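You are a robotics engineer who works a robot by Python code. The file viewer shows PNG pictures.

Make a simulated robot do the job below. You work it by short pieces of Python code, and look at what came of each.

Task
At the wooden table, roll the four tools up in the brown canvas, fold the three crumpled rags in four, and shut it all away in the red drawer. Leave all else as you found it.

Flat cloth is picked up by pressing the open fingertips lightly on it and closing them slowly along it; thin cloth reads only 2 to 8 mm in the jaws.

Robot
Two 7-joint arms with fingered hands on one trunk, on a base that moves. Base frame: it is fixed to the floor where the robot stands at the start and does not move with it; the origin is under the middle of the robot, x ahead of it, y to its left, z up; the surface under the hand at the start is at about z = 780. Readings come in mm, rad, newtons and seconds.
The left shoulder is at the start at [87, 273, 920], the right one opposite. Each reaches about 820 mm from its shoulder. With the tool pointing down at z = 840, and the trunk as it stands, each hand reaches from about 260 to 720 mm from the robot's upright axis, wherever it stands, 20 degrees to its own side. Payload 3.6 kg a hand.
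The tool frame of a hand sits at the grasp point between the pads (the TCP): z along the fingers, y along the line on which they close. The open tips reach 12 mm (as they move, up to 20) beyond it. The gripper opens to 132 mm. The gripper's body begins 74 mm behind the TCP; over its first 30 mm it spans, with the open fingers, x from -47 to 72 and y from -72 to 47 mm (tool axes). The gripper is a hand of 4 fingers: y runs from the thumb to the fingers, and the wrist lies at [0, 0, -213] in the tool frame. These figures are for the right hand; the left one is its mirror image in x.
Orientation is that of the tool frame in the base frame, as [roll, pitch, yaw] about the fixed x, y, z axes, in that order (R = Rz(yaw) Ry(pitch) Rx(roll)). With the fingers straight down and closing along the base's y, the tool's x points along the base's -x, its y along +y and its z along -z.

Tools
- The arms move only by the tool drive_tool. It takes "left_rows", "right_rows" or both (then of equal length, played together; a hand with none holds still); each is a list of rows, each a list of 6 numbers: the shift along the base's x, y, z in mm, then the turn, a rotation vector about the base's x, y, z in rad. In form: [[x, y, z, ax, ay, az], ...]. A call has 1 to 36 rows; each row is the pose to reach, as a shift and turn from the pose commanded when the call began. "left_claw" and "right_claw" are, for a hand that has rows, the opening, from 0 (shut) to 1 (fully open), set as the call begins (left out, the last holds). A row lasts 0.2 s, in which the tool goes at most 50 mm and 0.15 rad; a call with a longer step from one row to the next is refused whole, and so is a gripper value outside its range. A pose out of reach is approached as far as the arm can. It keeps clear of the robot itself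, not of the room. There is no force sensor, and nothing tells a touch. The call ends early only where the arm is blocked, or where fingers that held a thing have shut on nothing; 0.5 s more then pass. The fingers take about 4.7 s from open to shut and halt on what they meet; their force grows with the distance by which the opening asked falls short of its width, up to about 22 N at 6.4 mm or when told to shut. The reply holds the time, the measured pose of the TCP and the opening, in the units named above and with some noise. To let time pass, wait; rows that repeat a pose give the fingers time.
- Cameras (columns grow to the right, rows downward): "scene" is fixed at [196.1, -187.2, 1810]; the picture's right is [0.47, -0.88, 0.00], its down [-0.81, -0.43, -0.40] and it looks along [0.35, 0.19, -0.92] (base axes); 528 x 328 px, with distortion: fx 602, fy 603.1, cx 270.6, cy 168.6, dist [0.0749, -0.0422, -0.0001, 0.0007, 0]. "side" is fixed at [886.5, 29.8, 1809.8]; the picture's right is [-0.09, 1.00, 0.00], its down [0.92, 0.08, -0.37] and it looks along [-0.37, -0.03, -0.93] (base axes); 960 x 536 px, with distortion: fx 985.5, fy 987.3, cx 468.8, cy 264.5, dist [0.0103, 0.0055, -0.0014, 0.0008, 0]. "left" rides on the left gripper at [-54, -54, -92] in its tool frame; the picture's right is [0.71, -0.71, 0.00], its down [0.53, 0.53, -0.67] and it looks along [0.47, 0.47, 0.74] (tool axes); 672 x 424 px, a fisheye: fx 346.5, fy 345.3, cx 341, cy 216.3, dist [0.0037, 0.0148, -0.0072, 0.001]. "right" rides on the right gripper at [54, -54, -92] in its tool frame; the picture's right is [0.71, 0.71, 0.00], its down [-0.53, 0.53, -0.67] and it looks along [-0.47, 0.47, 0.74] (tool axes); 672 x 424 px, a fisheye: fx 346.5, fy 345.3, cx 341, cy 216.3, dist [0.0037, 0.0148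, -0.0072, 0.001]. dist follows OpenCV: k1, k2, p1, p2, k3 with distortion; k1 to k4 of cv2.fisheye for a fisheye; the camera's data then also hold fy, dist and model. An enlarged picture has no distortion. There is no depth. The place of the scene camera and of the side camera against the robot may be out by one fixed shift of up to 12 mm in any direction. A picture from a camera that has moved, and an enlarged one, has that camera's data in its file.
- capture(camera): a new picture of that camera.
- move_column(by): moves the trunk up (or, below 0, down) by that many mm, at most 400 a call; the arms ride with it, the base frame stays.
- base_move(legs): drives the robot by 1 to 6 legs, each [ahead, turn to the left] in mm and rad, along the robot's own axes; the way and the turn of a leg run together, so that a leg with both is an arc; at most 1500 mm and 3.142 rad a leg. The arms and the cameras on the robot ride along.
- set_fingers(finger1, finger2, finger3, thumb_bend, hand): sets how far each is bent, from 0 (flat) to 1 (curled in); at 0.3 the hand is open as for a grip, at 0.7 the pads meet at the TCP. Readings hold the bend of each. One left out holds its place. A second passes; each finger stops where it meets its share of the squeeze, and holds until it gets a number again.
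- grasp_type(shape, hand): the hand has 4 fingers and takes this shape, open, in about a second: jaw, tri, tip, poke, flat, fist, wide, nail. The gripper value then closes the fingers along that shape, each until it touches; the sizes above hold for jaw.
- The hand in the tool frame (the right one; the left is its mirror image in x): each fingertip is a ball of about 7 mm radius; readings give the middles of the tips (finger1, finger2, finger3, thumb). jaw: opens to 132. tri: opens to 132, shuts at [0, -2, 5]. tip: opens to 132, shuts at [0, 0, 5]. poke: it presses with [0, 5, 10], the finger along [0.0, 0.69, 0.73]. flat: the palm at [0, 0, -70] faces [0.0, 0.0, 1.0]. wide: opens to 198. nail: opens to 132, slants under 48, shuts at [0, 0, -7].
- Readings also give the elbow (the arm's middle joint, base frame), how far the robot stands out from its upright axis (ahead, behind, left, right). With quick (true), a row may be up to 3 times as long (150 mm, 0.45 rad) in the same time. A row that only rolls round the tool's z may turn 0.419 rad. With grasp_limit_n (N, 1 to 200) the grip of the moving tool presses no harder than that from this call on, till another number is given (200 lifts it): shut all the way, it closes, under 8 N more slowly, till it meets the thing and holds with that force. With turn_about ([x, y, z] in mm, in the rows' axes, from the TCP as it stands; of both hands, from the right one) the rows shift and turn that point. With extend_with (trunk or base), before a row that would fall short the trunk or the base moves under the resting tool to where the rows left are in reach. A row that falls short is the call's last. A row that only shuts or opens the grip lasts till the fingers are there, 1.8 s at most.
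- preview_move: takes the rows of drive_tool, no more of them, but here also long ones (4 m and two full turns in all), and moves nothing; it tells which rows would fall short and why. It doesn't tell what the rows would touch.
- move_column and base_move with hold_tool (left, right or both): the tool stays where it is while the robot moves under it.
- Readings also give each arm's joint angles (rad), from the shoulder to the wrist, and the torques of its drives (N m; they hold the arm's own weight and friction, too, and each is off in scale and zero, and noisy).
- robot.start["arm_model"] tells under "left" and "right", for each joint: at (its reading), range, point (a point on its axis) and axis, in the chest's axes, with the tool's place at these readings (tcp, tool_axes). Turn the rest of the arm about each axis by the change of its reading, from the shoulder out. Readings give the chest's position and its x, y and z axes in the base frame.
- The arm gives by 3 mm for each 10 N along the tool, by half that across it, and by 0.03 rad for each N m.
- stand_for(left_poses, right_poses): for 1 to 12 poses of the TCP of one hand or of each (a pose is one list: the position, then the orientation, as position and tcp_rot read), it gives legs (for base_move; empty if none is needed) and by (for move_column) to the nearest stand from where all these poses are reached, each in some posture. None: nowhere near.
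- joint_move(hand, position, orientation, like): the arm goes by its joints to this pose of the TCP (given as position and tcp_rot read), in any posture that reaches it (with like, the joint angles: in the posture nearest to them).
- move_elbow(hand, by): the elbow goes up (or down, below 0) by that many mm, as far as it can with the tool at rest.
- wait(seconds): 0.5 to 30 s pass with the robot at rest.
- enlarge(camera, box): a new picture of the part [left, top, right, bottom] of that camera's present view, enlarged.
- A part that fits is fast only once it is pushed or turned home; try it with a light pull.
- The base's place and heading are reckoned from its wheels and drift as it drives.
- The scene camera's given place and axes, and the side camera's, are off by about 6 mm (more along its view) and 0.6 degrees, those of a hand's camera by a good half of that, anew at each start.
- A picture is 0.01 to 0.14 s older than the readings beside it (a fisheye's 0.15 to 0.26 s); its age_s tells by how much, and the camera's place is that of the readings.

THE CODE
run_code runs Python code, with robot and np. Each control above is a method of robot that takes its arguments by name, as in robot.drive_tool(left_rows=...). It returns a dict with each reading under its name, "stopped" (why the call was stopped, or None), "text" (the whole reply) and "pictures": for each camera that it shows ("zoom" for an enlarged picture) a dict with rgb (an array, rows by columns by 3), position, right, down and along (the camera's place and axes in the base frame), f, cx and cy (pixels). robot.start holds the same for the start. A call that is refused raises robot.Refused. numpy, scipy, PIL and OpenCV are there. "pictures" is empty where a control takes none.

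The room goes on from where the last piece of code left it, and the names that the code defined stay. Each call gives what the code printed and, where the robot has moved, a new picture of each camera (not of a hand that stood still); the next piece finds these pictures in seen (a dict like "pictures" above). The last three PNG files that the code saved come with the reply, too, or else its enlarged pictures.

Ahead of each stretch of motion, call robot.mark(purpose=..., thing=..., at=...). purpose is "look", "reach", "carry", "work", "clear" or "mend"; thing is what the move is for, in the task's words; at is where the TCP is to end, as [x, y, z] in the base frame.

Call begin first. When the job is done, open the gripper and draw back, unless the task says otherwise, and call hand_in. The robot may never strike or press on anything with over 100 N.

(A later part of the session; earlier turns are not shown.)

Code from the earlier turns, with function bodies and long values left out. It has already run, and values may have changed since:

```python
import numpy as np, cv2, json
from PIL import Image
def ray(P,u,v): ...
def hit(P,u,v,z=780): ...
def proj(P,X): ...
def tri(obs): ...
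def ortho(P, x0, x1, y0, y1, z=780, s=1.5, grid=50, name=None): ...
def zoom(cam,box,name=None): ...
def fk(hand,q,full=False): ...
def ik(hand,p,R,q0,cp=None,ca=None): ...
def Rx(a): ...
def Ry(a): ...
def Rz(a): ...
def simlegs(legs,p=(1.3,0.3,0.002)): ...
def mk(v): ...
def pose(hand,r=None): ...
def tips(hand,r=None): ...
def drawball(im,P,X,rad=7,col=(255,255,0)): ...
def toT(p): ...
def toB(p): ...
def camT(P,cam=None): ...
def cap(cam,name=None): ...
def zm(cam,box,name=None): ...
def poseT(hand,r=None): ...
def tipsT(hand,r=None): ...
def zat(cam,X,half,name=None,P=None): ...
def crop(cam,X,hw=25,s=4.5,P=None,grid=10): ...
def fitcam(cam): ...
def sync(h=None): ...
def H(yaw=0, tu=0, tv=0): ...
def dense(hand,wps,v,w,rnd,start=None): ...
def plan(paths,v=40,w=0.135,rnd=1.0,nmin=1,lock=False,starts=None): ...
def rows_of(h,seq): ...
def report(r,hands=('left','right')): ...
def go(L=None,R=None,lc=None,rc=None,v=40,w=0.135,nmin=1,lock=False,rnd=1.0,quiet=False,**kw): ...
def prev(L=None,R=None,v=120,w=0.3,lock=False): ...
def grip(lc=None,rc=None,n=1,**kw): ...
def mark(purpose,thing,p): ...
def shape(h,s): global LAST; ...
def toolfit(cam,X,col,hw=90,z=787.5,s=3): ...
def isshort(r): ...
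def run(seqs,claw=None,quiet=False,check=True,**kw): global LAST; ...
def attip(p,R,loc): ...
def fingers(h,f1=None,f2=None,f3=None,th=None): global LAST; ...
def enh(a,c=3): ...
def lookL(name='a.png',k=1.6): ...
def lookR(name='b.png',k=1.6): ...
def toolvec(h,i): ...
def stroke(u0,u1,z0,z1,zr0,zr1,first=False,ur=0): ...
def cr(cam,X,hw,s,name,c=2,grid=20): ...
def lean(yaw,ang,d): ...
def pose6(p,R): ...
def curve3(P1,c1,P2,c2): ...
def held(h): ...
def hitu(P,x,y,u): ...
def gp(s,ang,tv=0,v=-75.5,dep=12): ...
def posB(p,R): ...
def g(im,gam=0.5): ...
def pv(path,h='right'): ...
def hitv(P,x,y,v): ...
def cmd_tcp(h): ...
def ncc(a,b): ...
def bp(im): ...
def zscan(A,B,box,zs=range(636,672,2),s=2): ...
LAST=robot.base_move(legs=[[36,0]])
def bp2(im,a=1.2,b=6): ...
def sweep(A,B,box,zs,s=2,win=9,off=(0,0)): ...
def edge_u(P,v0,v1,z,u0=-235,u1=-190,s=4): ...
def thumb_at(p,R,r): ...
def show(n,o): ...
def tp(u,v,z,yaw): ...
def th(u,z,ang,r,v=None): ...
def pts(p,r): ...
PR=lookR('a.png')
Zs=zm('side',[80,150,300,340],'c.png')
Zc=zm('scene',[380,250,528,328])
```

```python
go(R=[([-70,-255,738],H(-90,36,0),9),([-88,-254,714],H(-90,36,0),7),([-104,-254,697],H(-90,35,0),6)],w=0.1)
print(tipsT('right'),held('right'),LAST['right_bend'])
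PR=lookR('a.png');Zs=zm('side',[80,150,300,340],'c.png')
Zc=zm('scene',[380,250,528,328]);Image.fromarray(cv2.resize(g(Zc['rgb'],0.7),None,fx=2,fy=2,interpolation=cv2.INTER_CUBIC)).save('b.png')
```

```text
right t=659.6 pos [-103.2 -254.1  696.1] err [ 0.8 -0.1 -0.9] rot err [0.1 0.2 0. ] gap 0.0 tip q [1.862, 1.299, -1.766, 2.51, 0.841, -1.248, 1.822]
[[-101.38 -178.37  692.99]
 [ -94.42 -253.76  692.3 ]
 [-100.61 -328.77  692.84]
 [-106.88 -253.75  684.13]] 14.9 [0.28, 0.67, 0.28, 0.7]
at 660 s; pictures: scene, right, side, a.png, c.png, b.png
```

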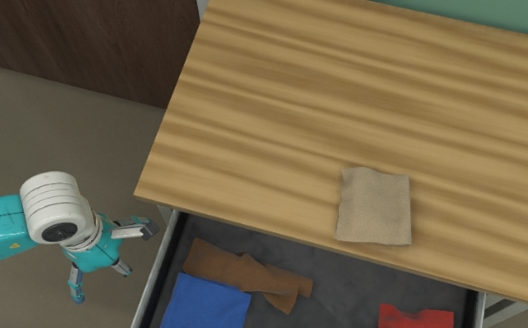

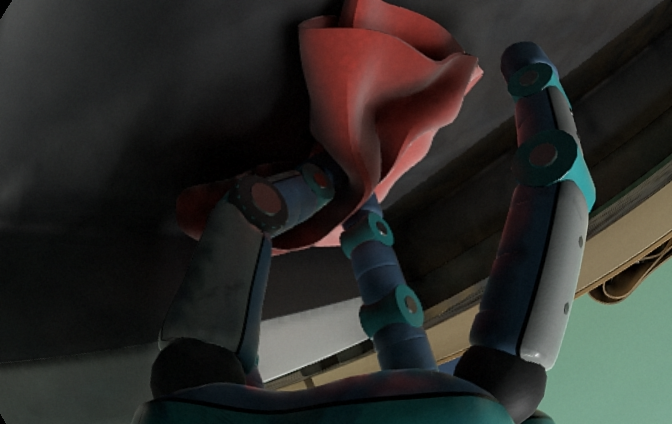

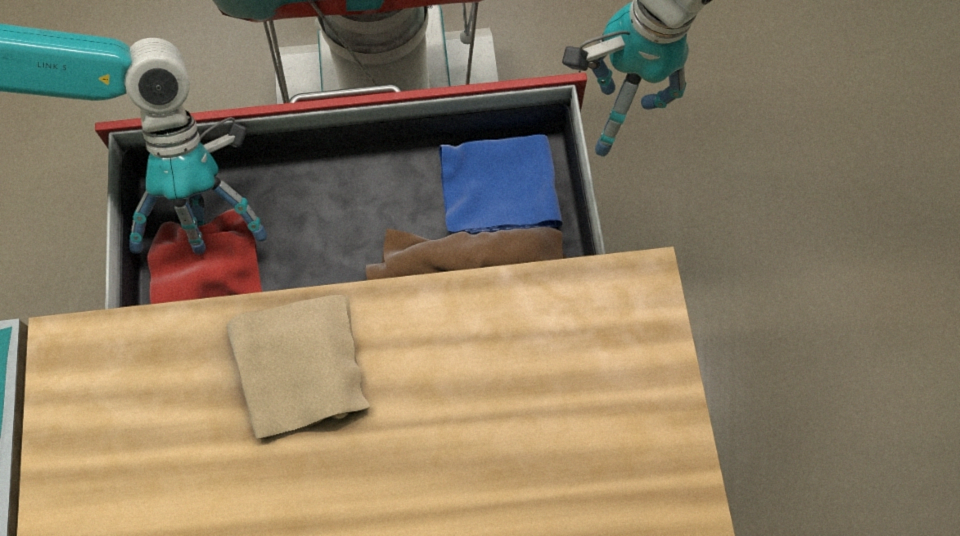

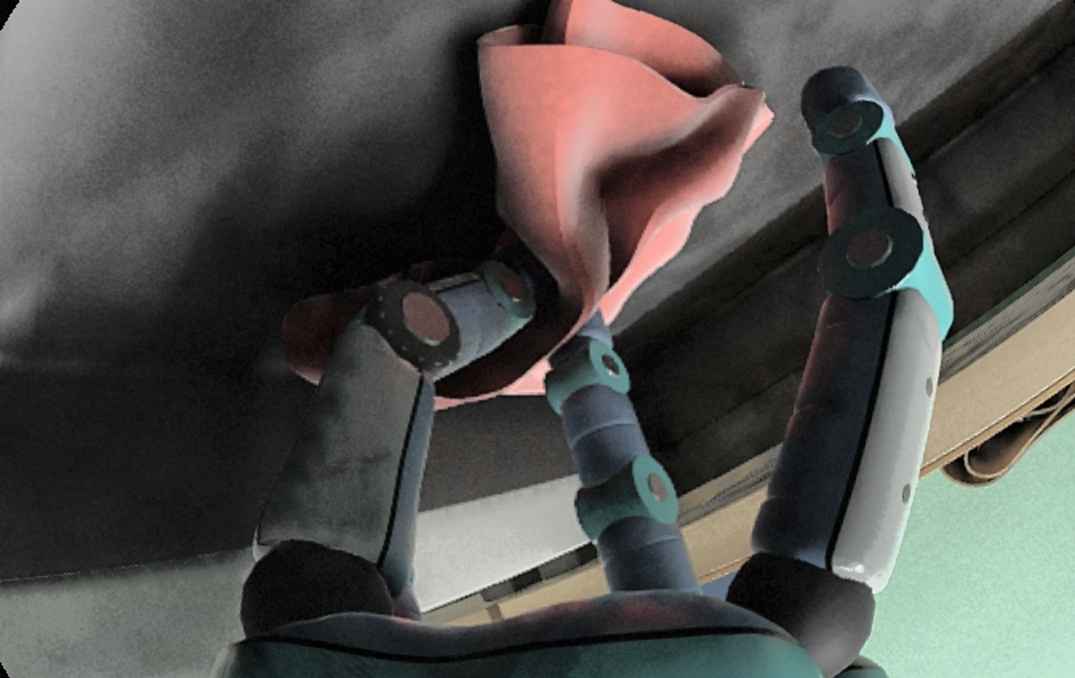

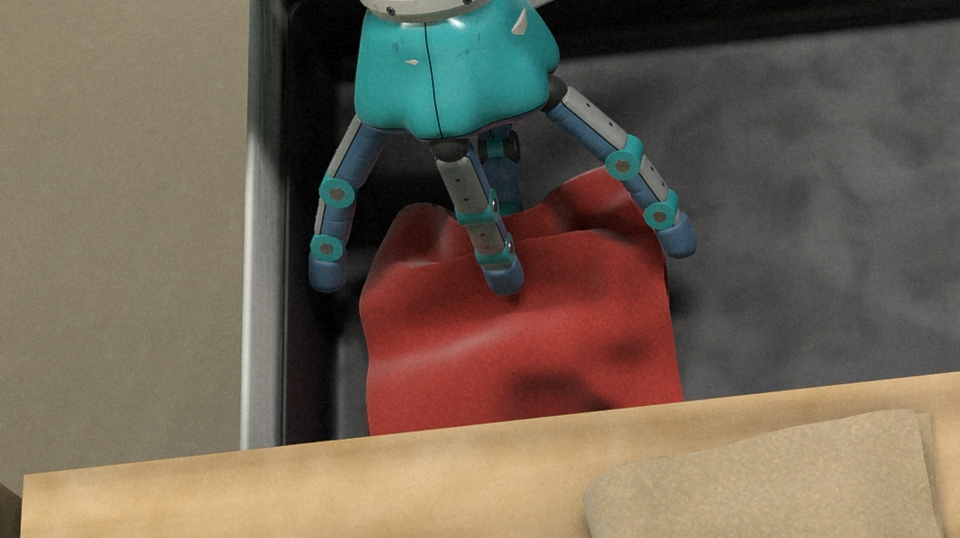

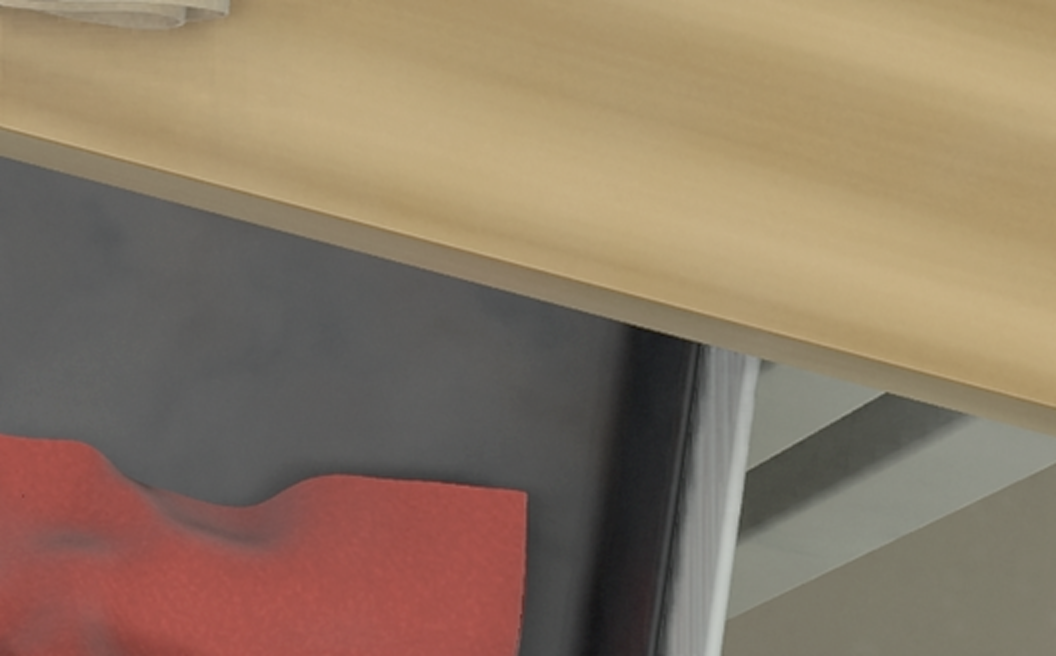

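```python
Zc=zm('scene',[370,280,470,328]);Image.fromarray(cv2.resize(enh(Zc['rgb']),None,fx=2,fy=2,interpolation=cv2.INTER_CUBIC)).save('b.png')
Image.fromarray(enh(ortho(Zc,-90,20,-350,-160,z=665,s=5,grid=20))).save('a.png')
for ue,a in [(-125,28),(-130,26),(-135,24),(-140,22)]:
    p=(np.array([ue,-254,700.]),H(-90,a,0));print(ue,a,pv([p]),pts(p,6))
```

```text
-125 28 ['every row is in reach'] {'tcp': array([-125., -254.,  700.]), 'f2': array([-117., -254.,  698.]), 'spare': array([-129., -158.,  708.]), 'cam': array([-216., -200.,  756.]), 'wrist': array([-225., -254.,  888.])}
-130 26 ['every row is in reach'] {'tcp': array([-130., -254.,  700.]), 'f2': array([-122., -254.,  698.]), 'spare': array([-134., -158.,  708.]), 'cam': array([-219., -200.,  759.]), 'wrist': array([-223., -254.,  891.])}
-135 24 ['every row is in reach'] {'tcp': array([-135., -254.,  700.]), 'f2': array([-127., -254.,  698.]), 'spare': array([-139., -158.,  708.]), 'cam': array([-222., -200.,  762.]), 'wrist': array([-222., -254.,  895.])}
-140 22 ['every row is in reach'] {'tcp': array([-140., -254.,  700.]), 'f2': array([-133., -254.,  698.]), 'spare': array([-143., -158.,  708.]), 'cam': array([-225., -200.,  765.]), 'wrist': array([-220., -254.,  897.])}
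at 660 s; pictures: scene, side, b.png, a.png
```

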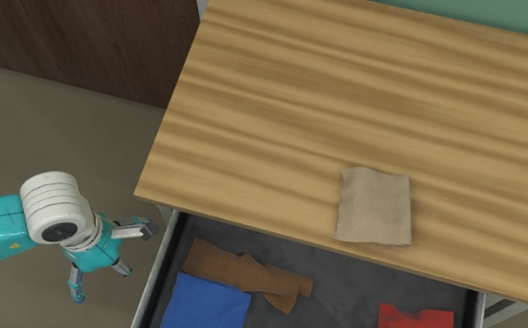

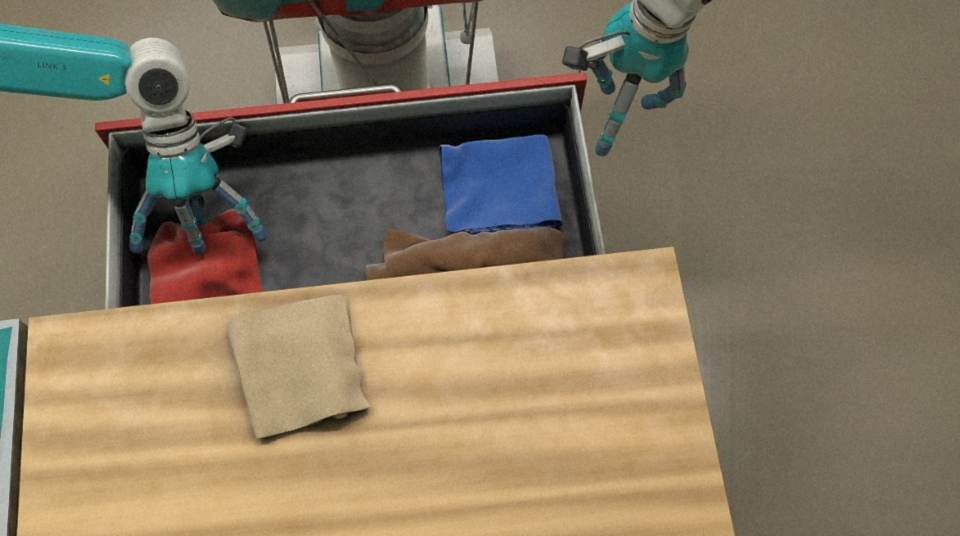

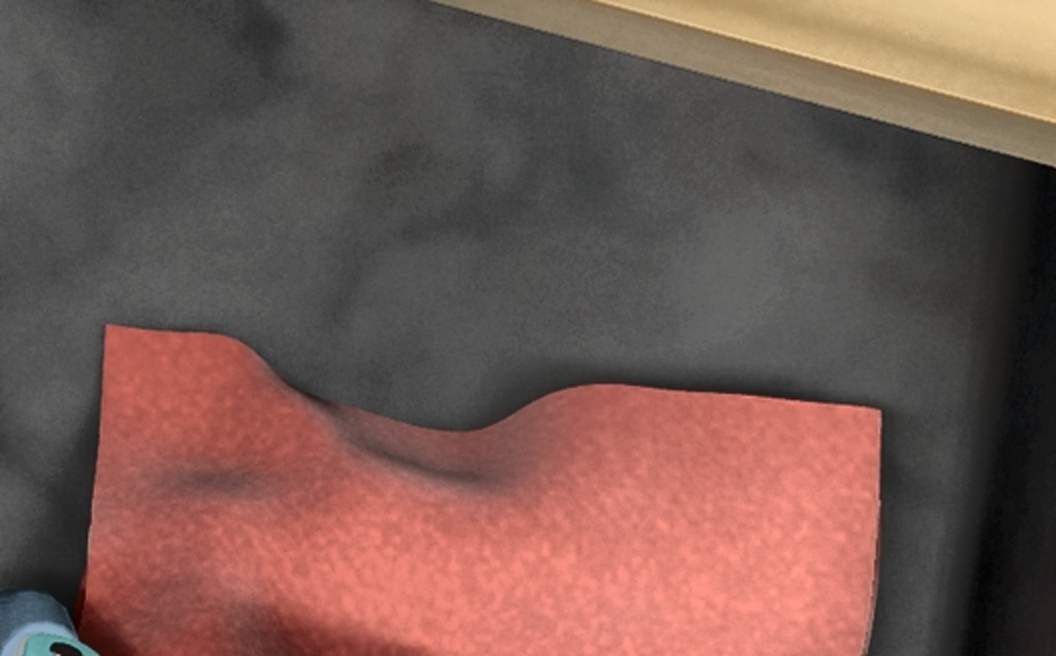

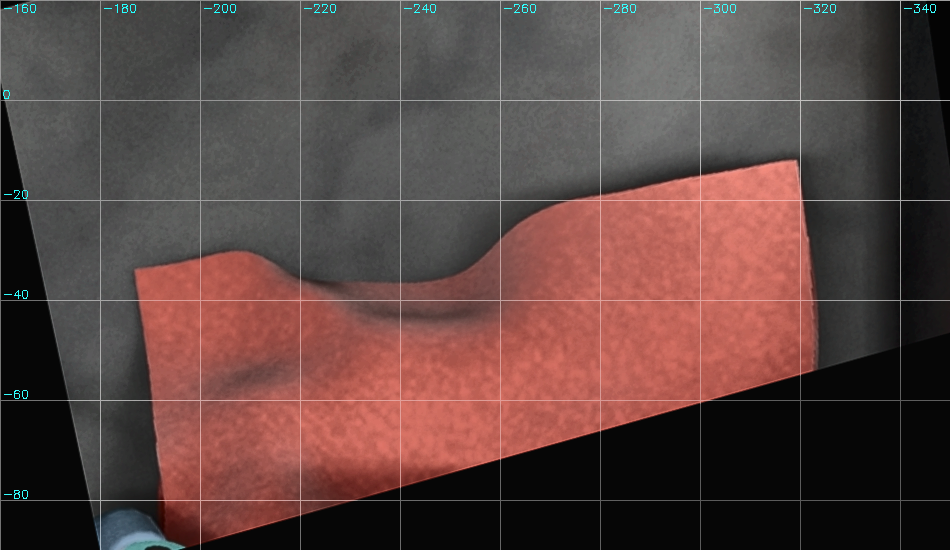

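```python
go(R=[([-118,-254,716],H(-90,31,0),7),([-133,-254,714],H(-90,26,0),6),([-135,-254,699],H(-90,23,0),6)],w=0.08)
Zc=zm('scene',[370,280,470,328])
Image.fromarray(enh(ortho(Zc,-90,20,-350,-160,z=665,s=5,grid=20))).save('b.png')
PR=lookR('a.png');Zs=zm('side',[100,170,300,320],'c.png')
```

```text
right t=661.9 pos [-134.2 -254.3  698.6] err [ 0.8 -0.3 -0.4] rot err [ 0.2 -0.  -0.3] gap 0.0 tip q [2.332, 1.215, -2.222, 2.48, 1.136, -0.941, 1.826]
at 662 s; pictures: scene, right, side, b.png, a.png, c.png
```

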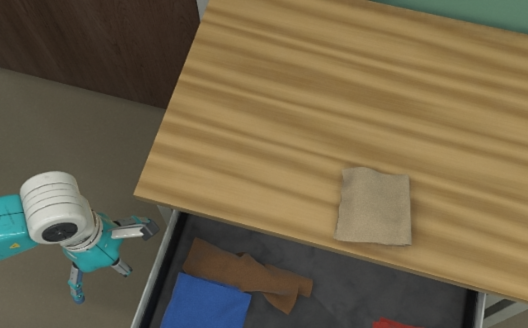

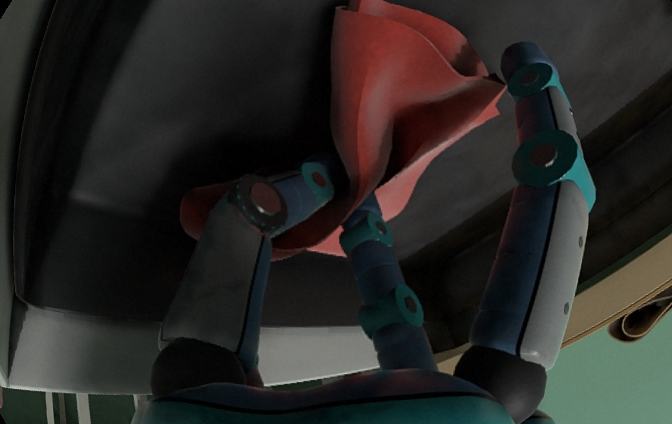

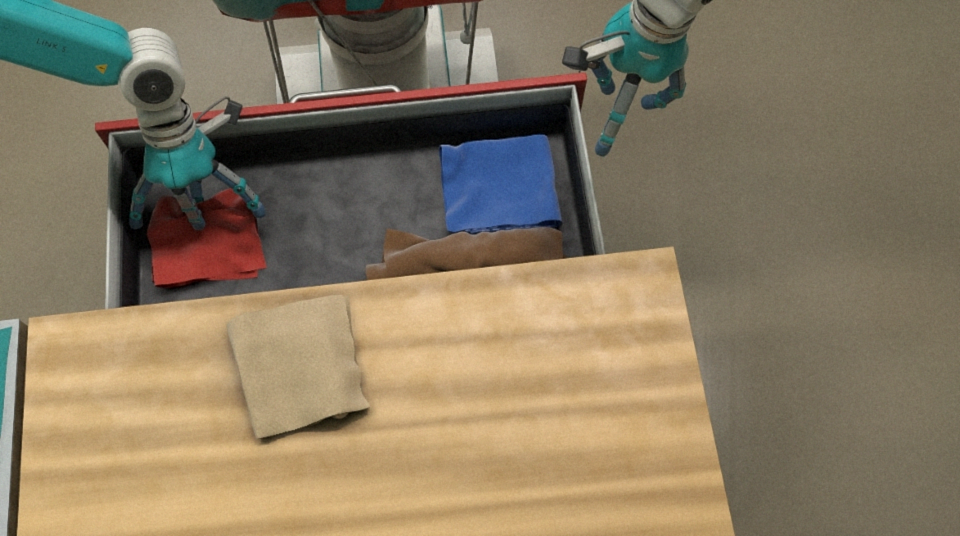

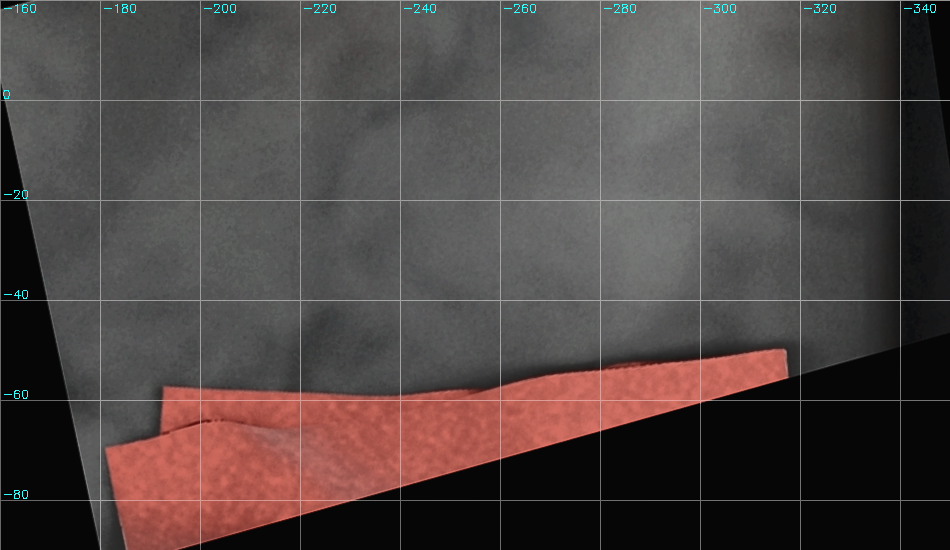

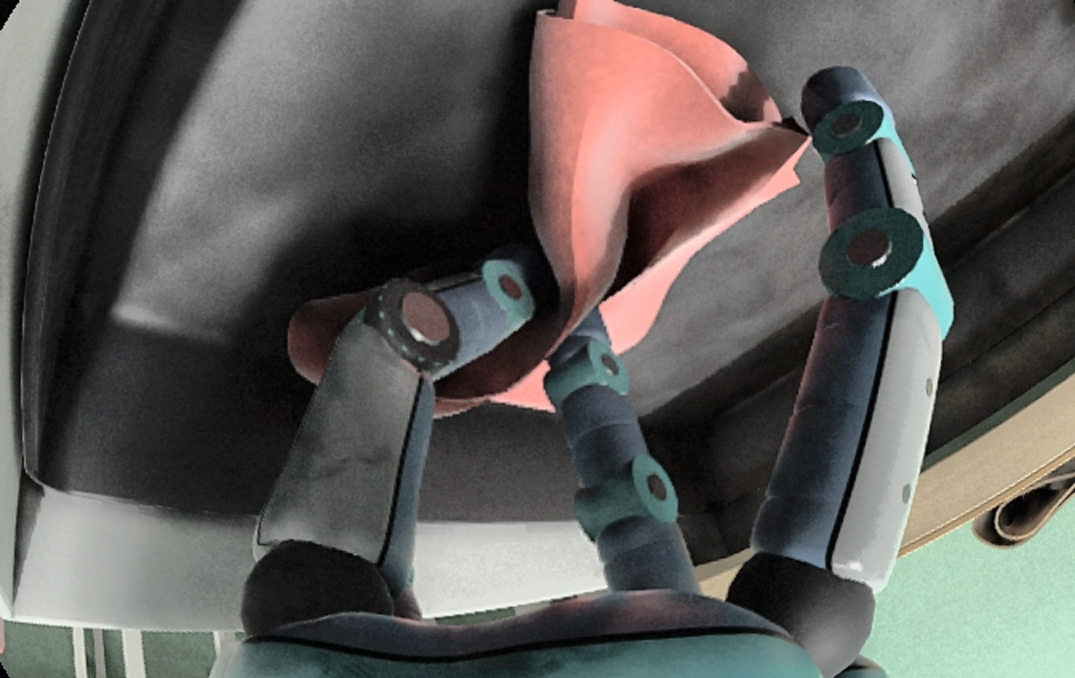

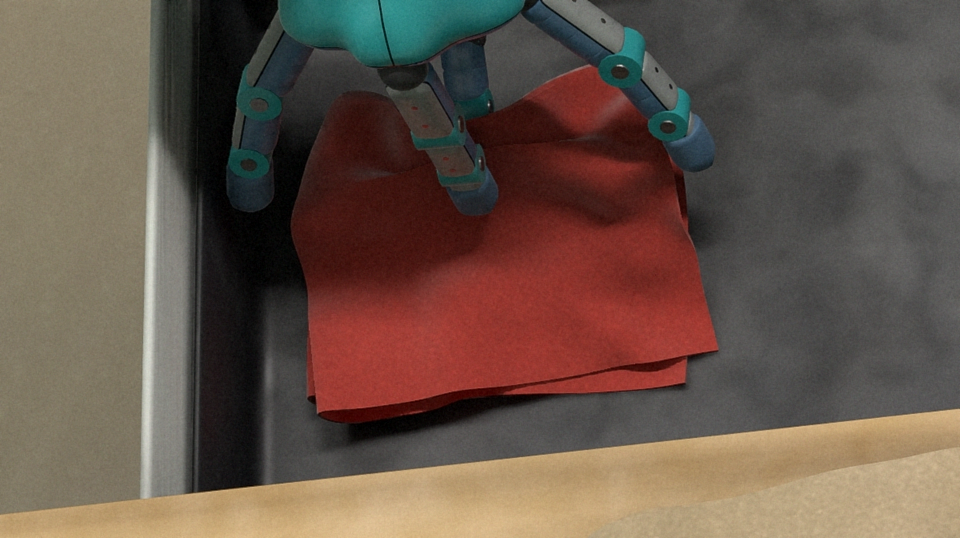

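```python
mark('clear','red rag',[-140,-240,800])
fingers('right',None,0.62,None,0.5)
print(tipsT('right'))
PR=lookR('a.png');Zs=zm('side',[100,150,300,300],'c.png')
```

```text
right t 663.2 None [0.28, 0.59, 0.28, 0.5] [[75.7, -0.4, 3.7], [0.4, 18.1, 11.8], [-74.7, 0.3, 4.0], [0.3, -38.9, 5.1]] gap 69.6 [ 0.67  0.31 -1.  ]
[[-132.97 -177.98  694.74]
 [-113.06 -253.35  694.17]
 [-132.78 -328.38  694.13]
 [-168.18 -253.18  678.17]]
at 663 s; pictures: scene, right, side, a.png, c.png
```

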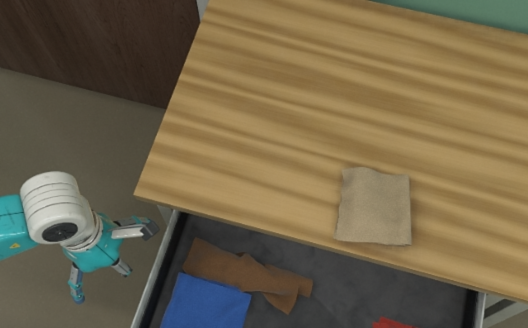

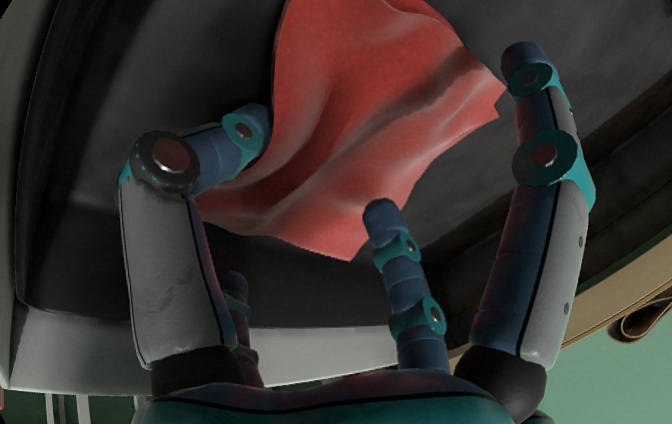

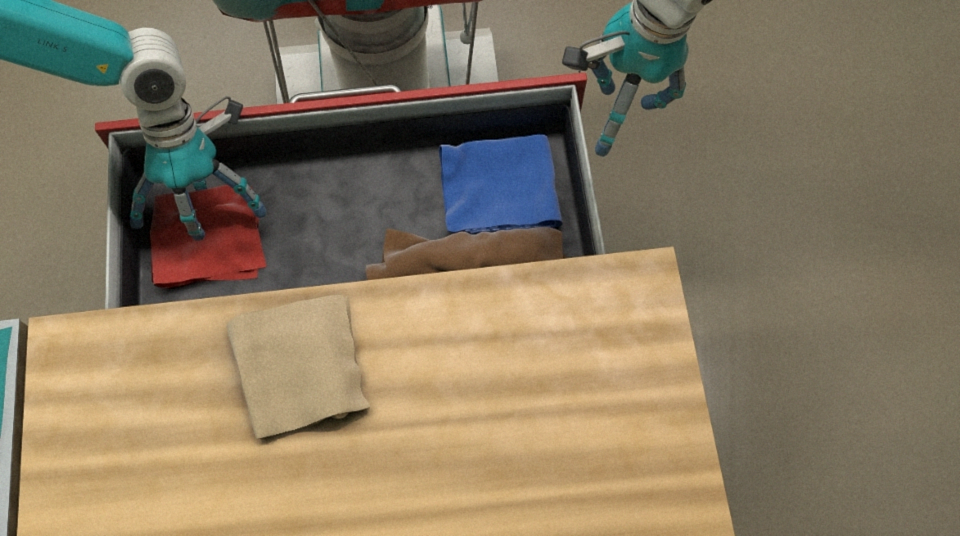

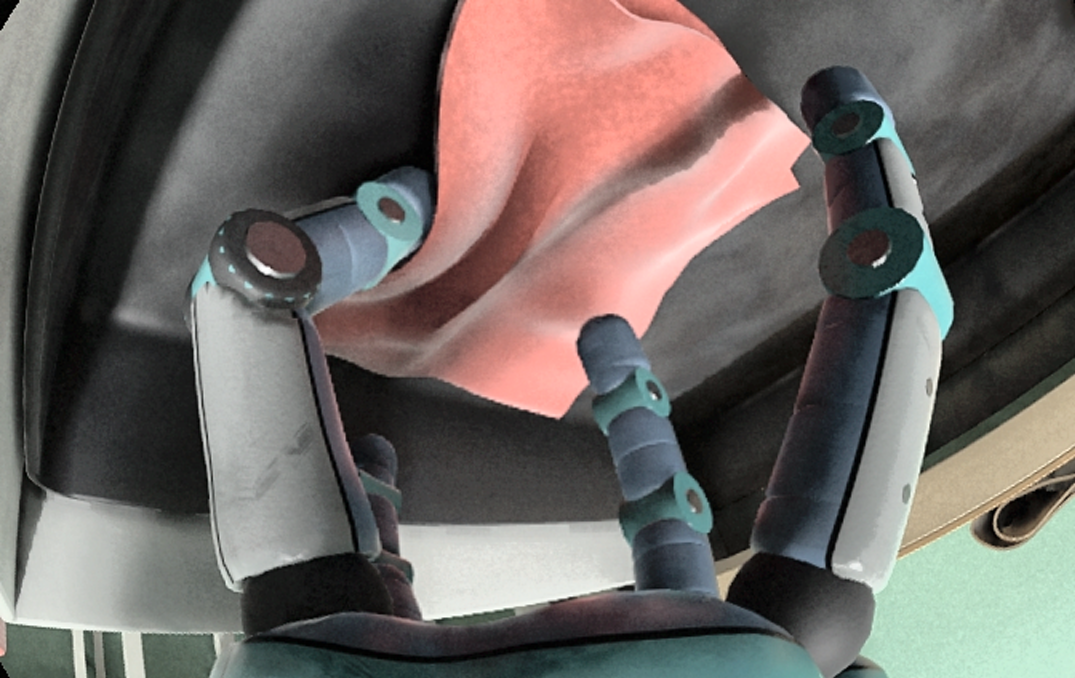

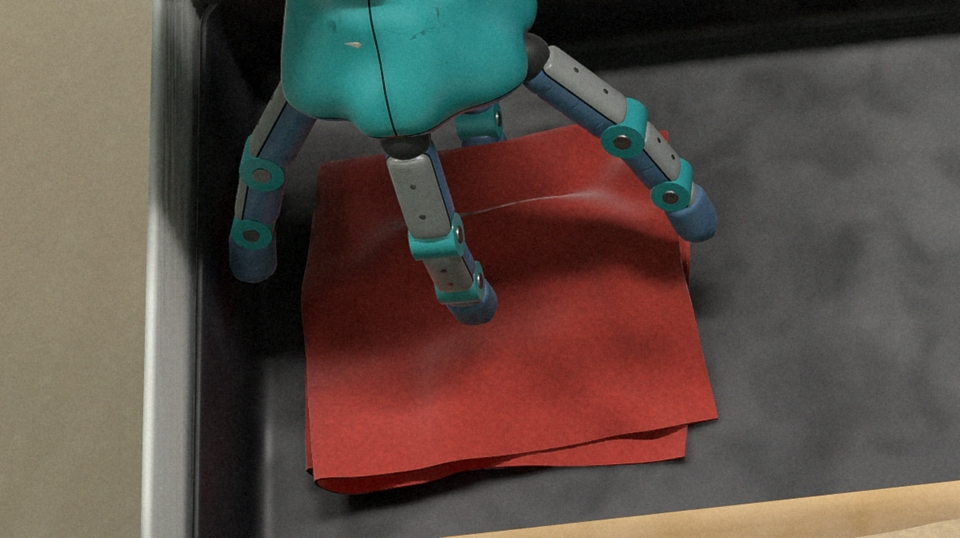

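```python
go(R=[([-147,-254,696],H(-90,13,0),4),([-150,-253,712],H(-90,6,0),7),([-146,-250,790],H(-88,3,0),22)],w=0.09,quiet=True)
Zs=zm('side',[100,150,300,300],'c.png')
mark('reach','beige rag',[103,-178,796])
go(R=[([-70,-230,845],H(-50,2,6),30),([70,-212,845],H(2,0,18),30),([100,-206,832],H(12,-4,21),14)],rc=38)
print(tipsT('right'))
PR=lookR('a.png')
Zs2=zm('side',[210,280,390,460]);Zc=zm('scene',[320,150,430,260]);ZR=zm('right',[150,20,520,330])
Image.fromarray(np.hstack([enh(ortho(P,10,190,-220,-40,z=788,s=2.6,grid=20)) for P in (Zs2,Zc,ZR)])).save('b.png')
Zs=zm('side',[100,150,300,300],'c.png')
```

```text
right t=669.3 pos [ 100.3 -205.8  830.9] err [ 0.3  0.2 -1.1] rot err [-0.1  0.  -0. ] gap 38.6 tip q [1.977, 0.709, -1.546, 0.644, 2.244, -1.611, -1.398]
[[   8.32 -228.11  836.84]
 [  94.92 -181.2   835.45]
 [ 195.1  -189.26  840.24]
 [ 104.53 -227.69  817.37]]
at 669 s; pictures: scene, right, side, a.png, b.png, c.png
```

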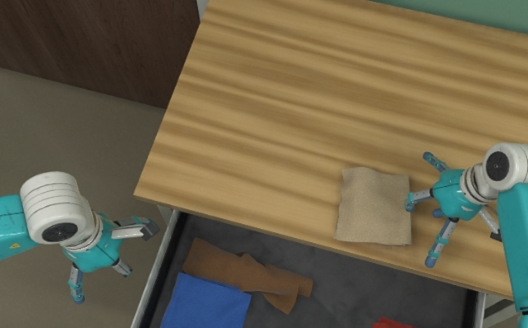

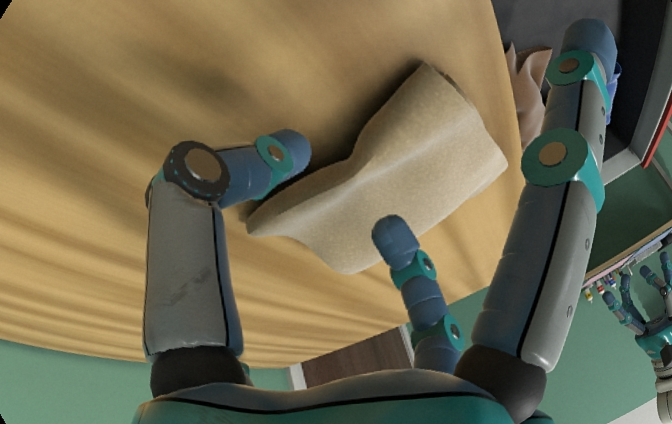

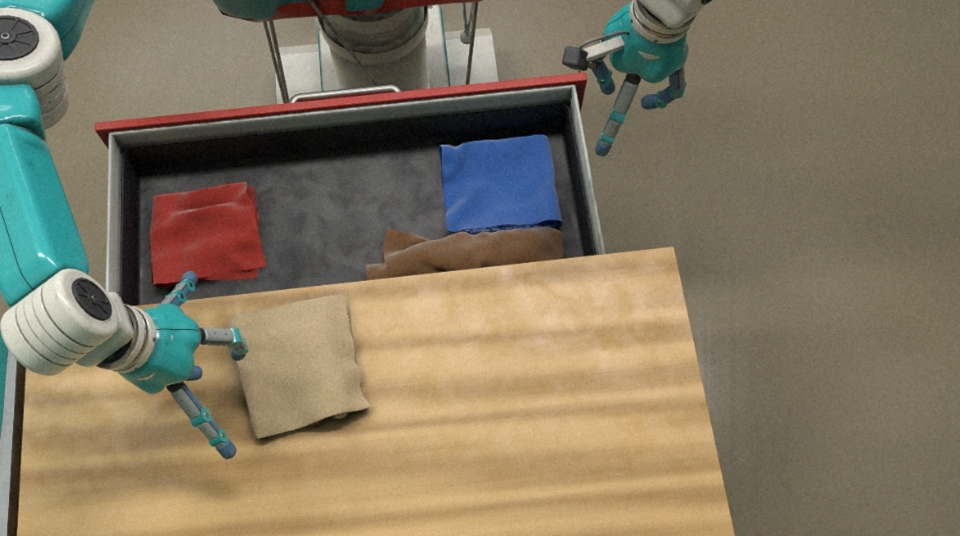

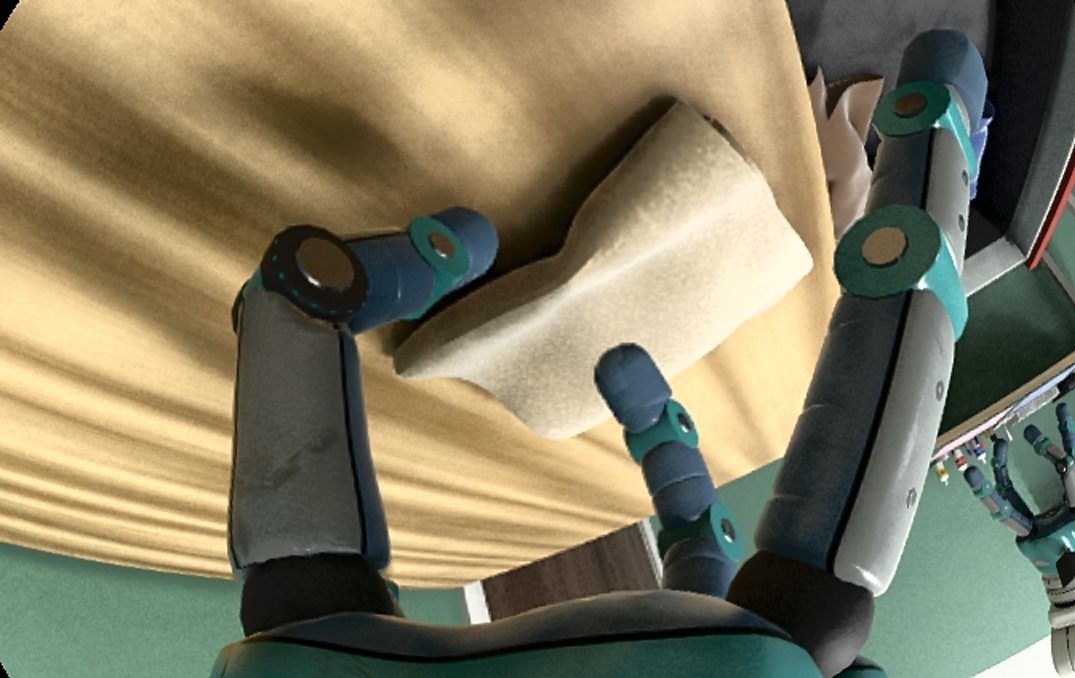

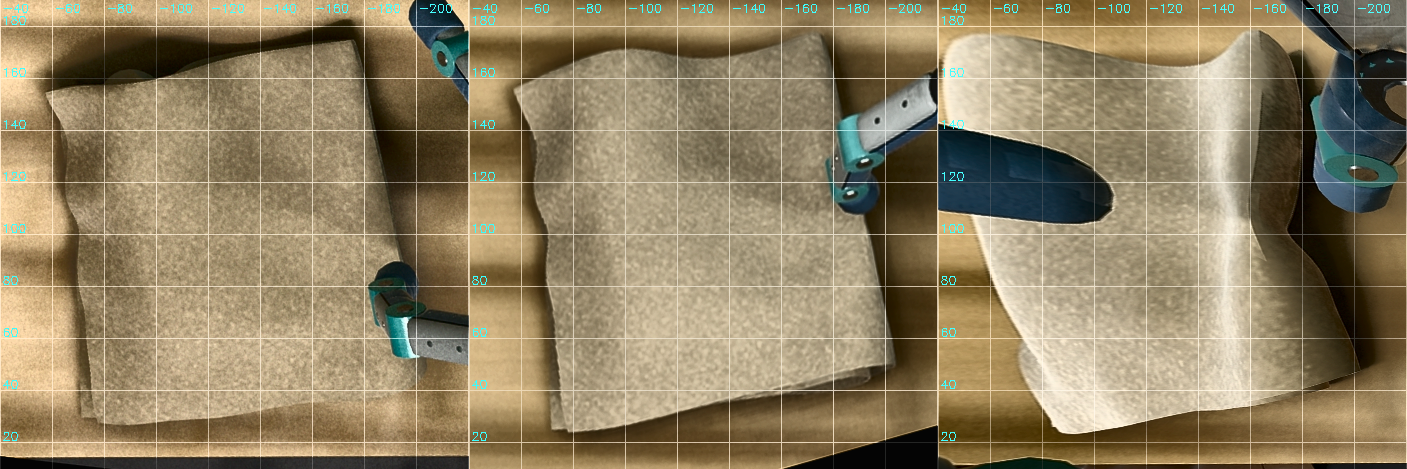

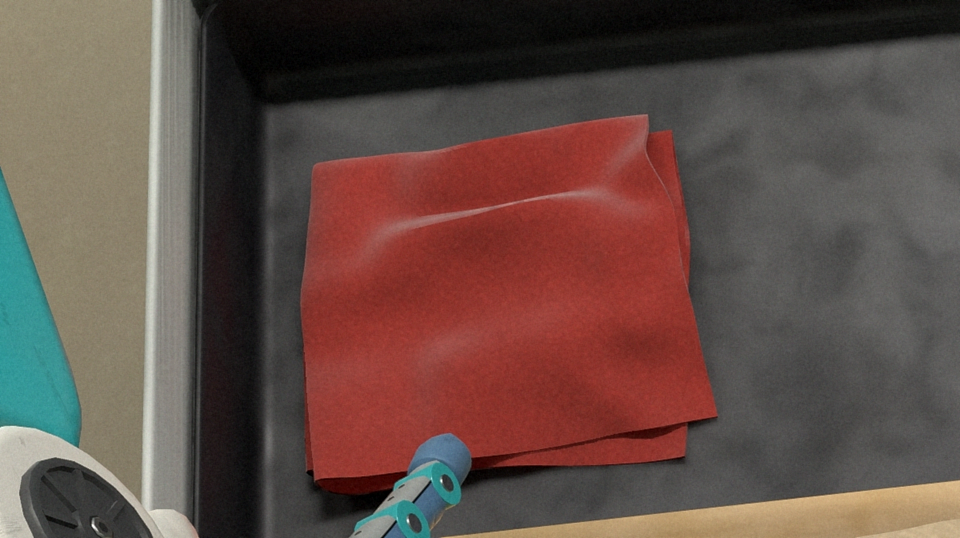

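```python
ZR=zm('right',[270,80,430,240]);Image.fromarray(g(ZR['rgb'],0.8)).save('a.png')
print(PR['position'])
for px in [(600,180),(572,225),(558,255),(520,268),(470,292)]:
    print([hit(PR,px[0]/1.6,px[1]/1.6,z).round(0) for z in (782,790,798)])
print('top',[hit(PR,555/1.6,290/1.6,z).round(0) for z in (795,805,815)])
print('near corner',hit(PR,678/1.6,98/1.6,787),'edge',hit(PR,800/1.6,60/1.6,779))
```

```text
[  63.91 -299.4   897.4 ]
[array([  78., -186.,  782.]), array([  77., -194.,  790.]), array([  76., -202.,  798.])]
[array([  93., -176.,  782.]), array([  91., -184.,  790.]), array([  89., -193.,  798.])]
[array([ 104., -167.,  782.]), array([ 101., -176.,  790.]), array([  98., -185.,  798.])]
[array([ 116., -171.,  782.]), array([ 112., -180.,  790.]), array([ 109., -189.,  798.])]
[array([ 134., -174.,  782.]), array([ 129., -183.,  790.]), array([ 125., -191.,  798.])]
top [array([ 108., -168.,  795.]), array([ 104., -181.,  805.]), array([  99., -194.,  815.])]
near corner [  47.96 -202.35  787.  ] edge [   8.09 -185.77  779.  ]
at 669 s; pictures: a.png
```

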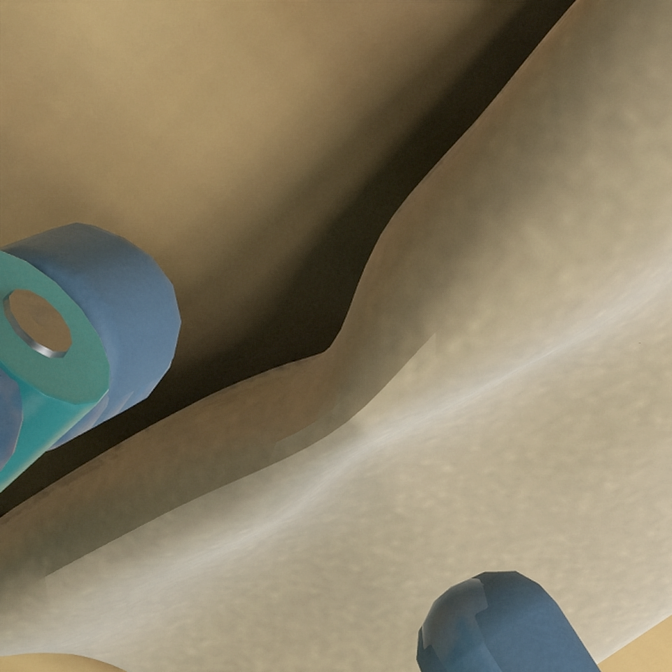

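```python
dv=(-0.21,0.98)
RG=lean(12,22,dv)
a=thumb_at([104,-207,788],RG,26);b=thumb_at([98,-176,786.6],RG,26)
go(R=[(a[0]+[0,-3,12],RG,12),(a[0],RG,6),(b[0],RG,6)])
print(tipsT('right'))
PR=lookR('a.png');ZR=zm('right',[270,80,430,260],'b.png');Zs=zm('side',[180,280,390,460],'c.png')
```

```text
right t=671.7 pos [  93.6 -154.5  800.4] err [ 0.2 -0.3 -0.6] rot err [-0.3  0.  -0.1] gap 36.4 tip q [1.962, 0.653, -1.574, 0.728, 2.267, -1.503, -1.306]
[[   1.62 -176.88  807.17]
 [  88.21 -129.95  805.12]
 [ 188.43 -138.04  808.85]
 [  97.47 -175.57  786.61]]
at 672 s; pictures: scene, right, side, a.png, b.png, c.png
```

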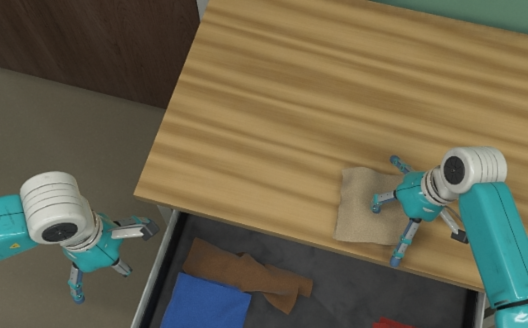

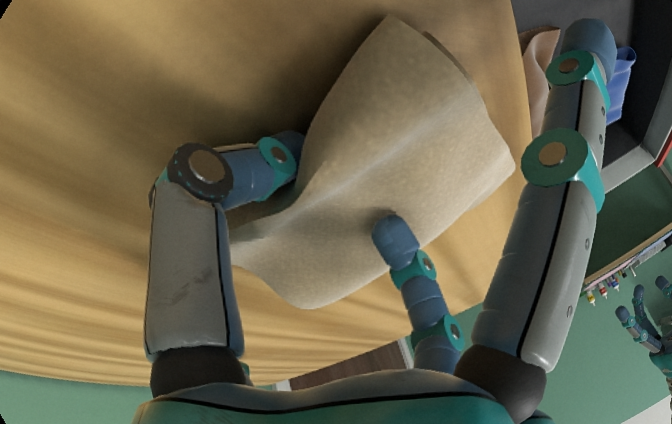

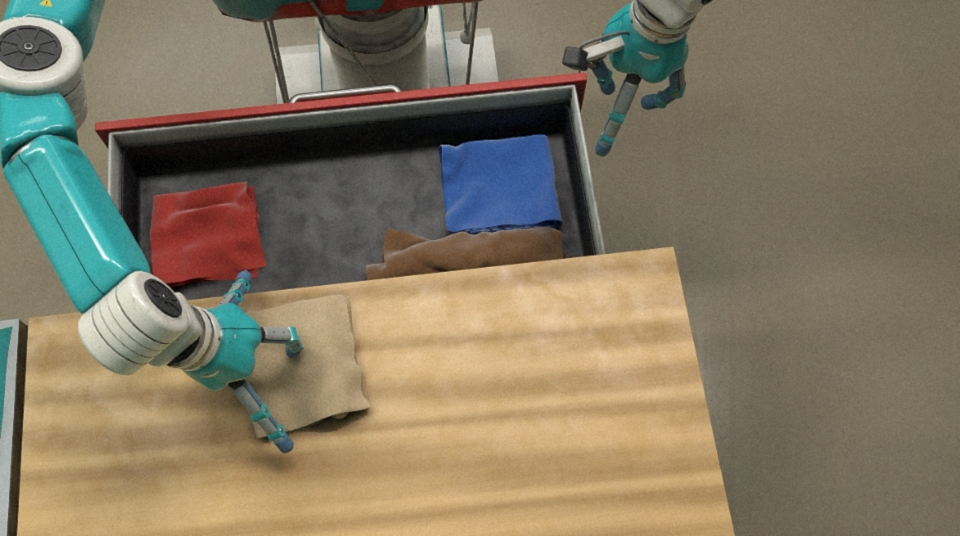

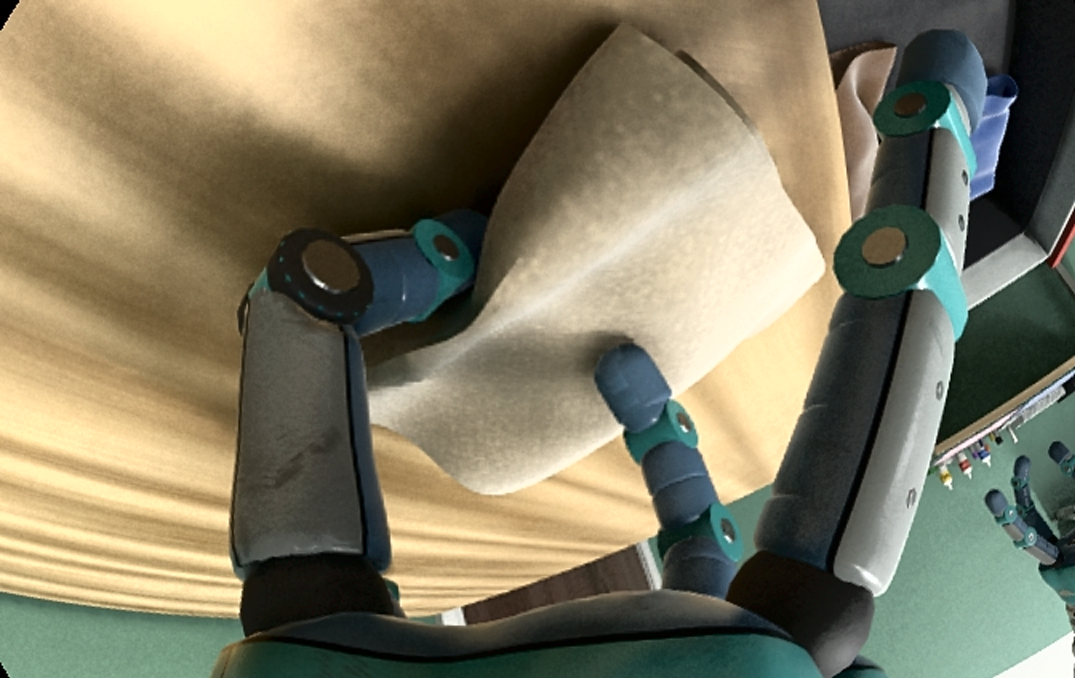

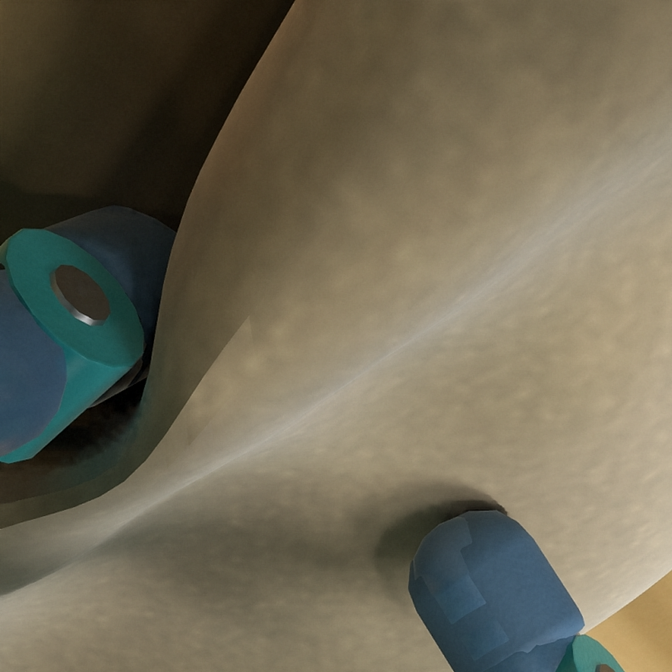

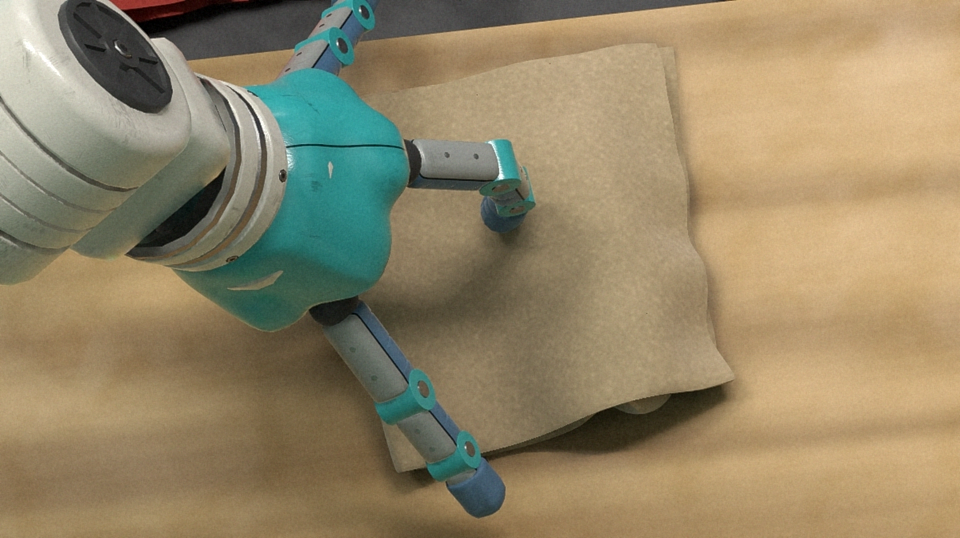

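```python
dv2=(0.1,1)
def RGf(ang,yaw):return lean(yaw,ang,(-np.sin(np.radians(yaw)),np.cos(np.radians(yaw))))
w1=thumb_at([98,-173,792],RGf(42,4),26);w2=thumb_at([98,-170,801],RGf(66,-5),26);w3=thumb_at([98,-166,813],RGf(66,-5),6)
print(pv([w1,w2,w3]))
for w,r in ((w1,26),(w2,26),(w3,6)):
    P,R=w;print(pts(w,r),'knuckle low',(P+R@np.array([0,-(50+0.45*r),-36]))[2].round(0))
go(R=[w1,w2],v=10,w=0.11)
print(tipsT('right'))
PR=lookR('a.png');Zs=zm('side',[140,280,390,460],'c.png')
```

```text
['every row is in reach']
{'tcp': array([  97., -157.,  813.]), 'f2': array([  95., -134.,  827.]), 'spare': array([   2., -170.,  820.]), 'cam': array([  50., -262.,  845.]), 'wrist': array([ 107., -299.,  971.])} knuckle low 799.0
{'tcp': array([  99., -164.,  827.]), 'f2': array([ 100., -149.,  849.]), 'spare': array([   2., -164.,  830.]), 'cam': array([  35., -265.,  815.]), 'wrist': array([  82., -358.,  913.])} knuckle low 785.0
{'tcp': array([  98., -168.,  821.]), 'f2': array([  98., -161.,  824.]), 'spare': array([   1., -168.,  824.]), 'cam': array([  35., -269.,  809.]), 'wrist': array([  81., -362.,  907.])} knuckle low 787.0
right t=673.9 pos [  99.6 -164.9  826.3] err [ 1.1 -0.8 -0.5] rot err [-0.2  0.1 -0. ] gap 38.8 tip q [1.487, 0.916, -0.963, 1.065, 2.449, -1.15, -1.213]
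[[   4.76 -163.26  829.07]
 [ 100.69 -150.14  847.19]
 [ 194.68 -181.7   830.01]
 [  98.56 -170.51  800.15]]
at 674 s; pictures: scene, right, side, a.png, c.png
```

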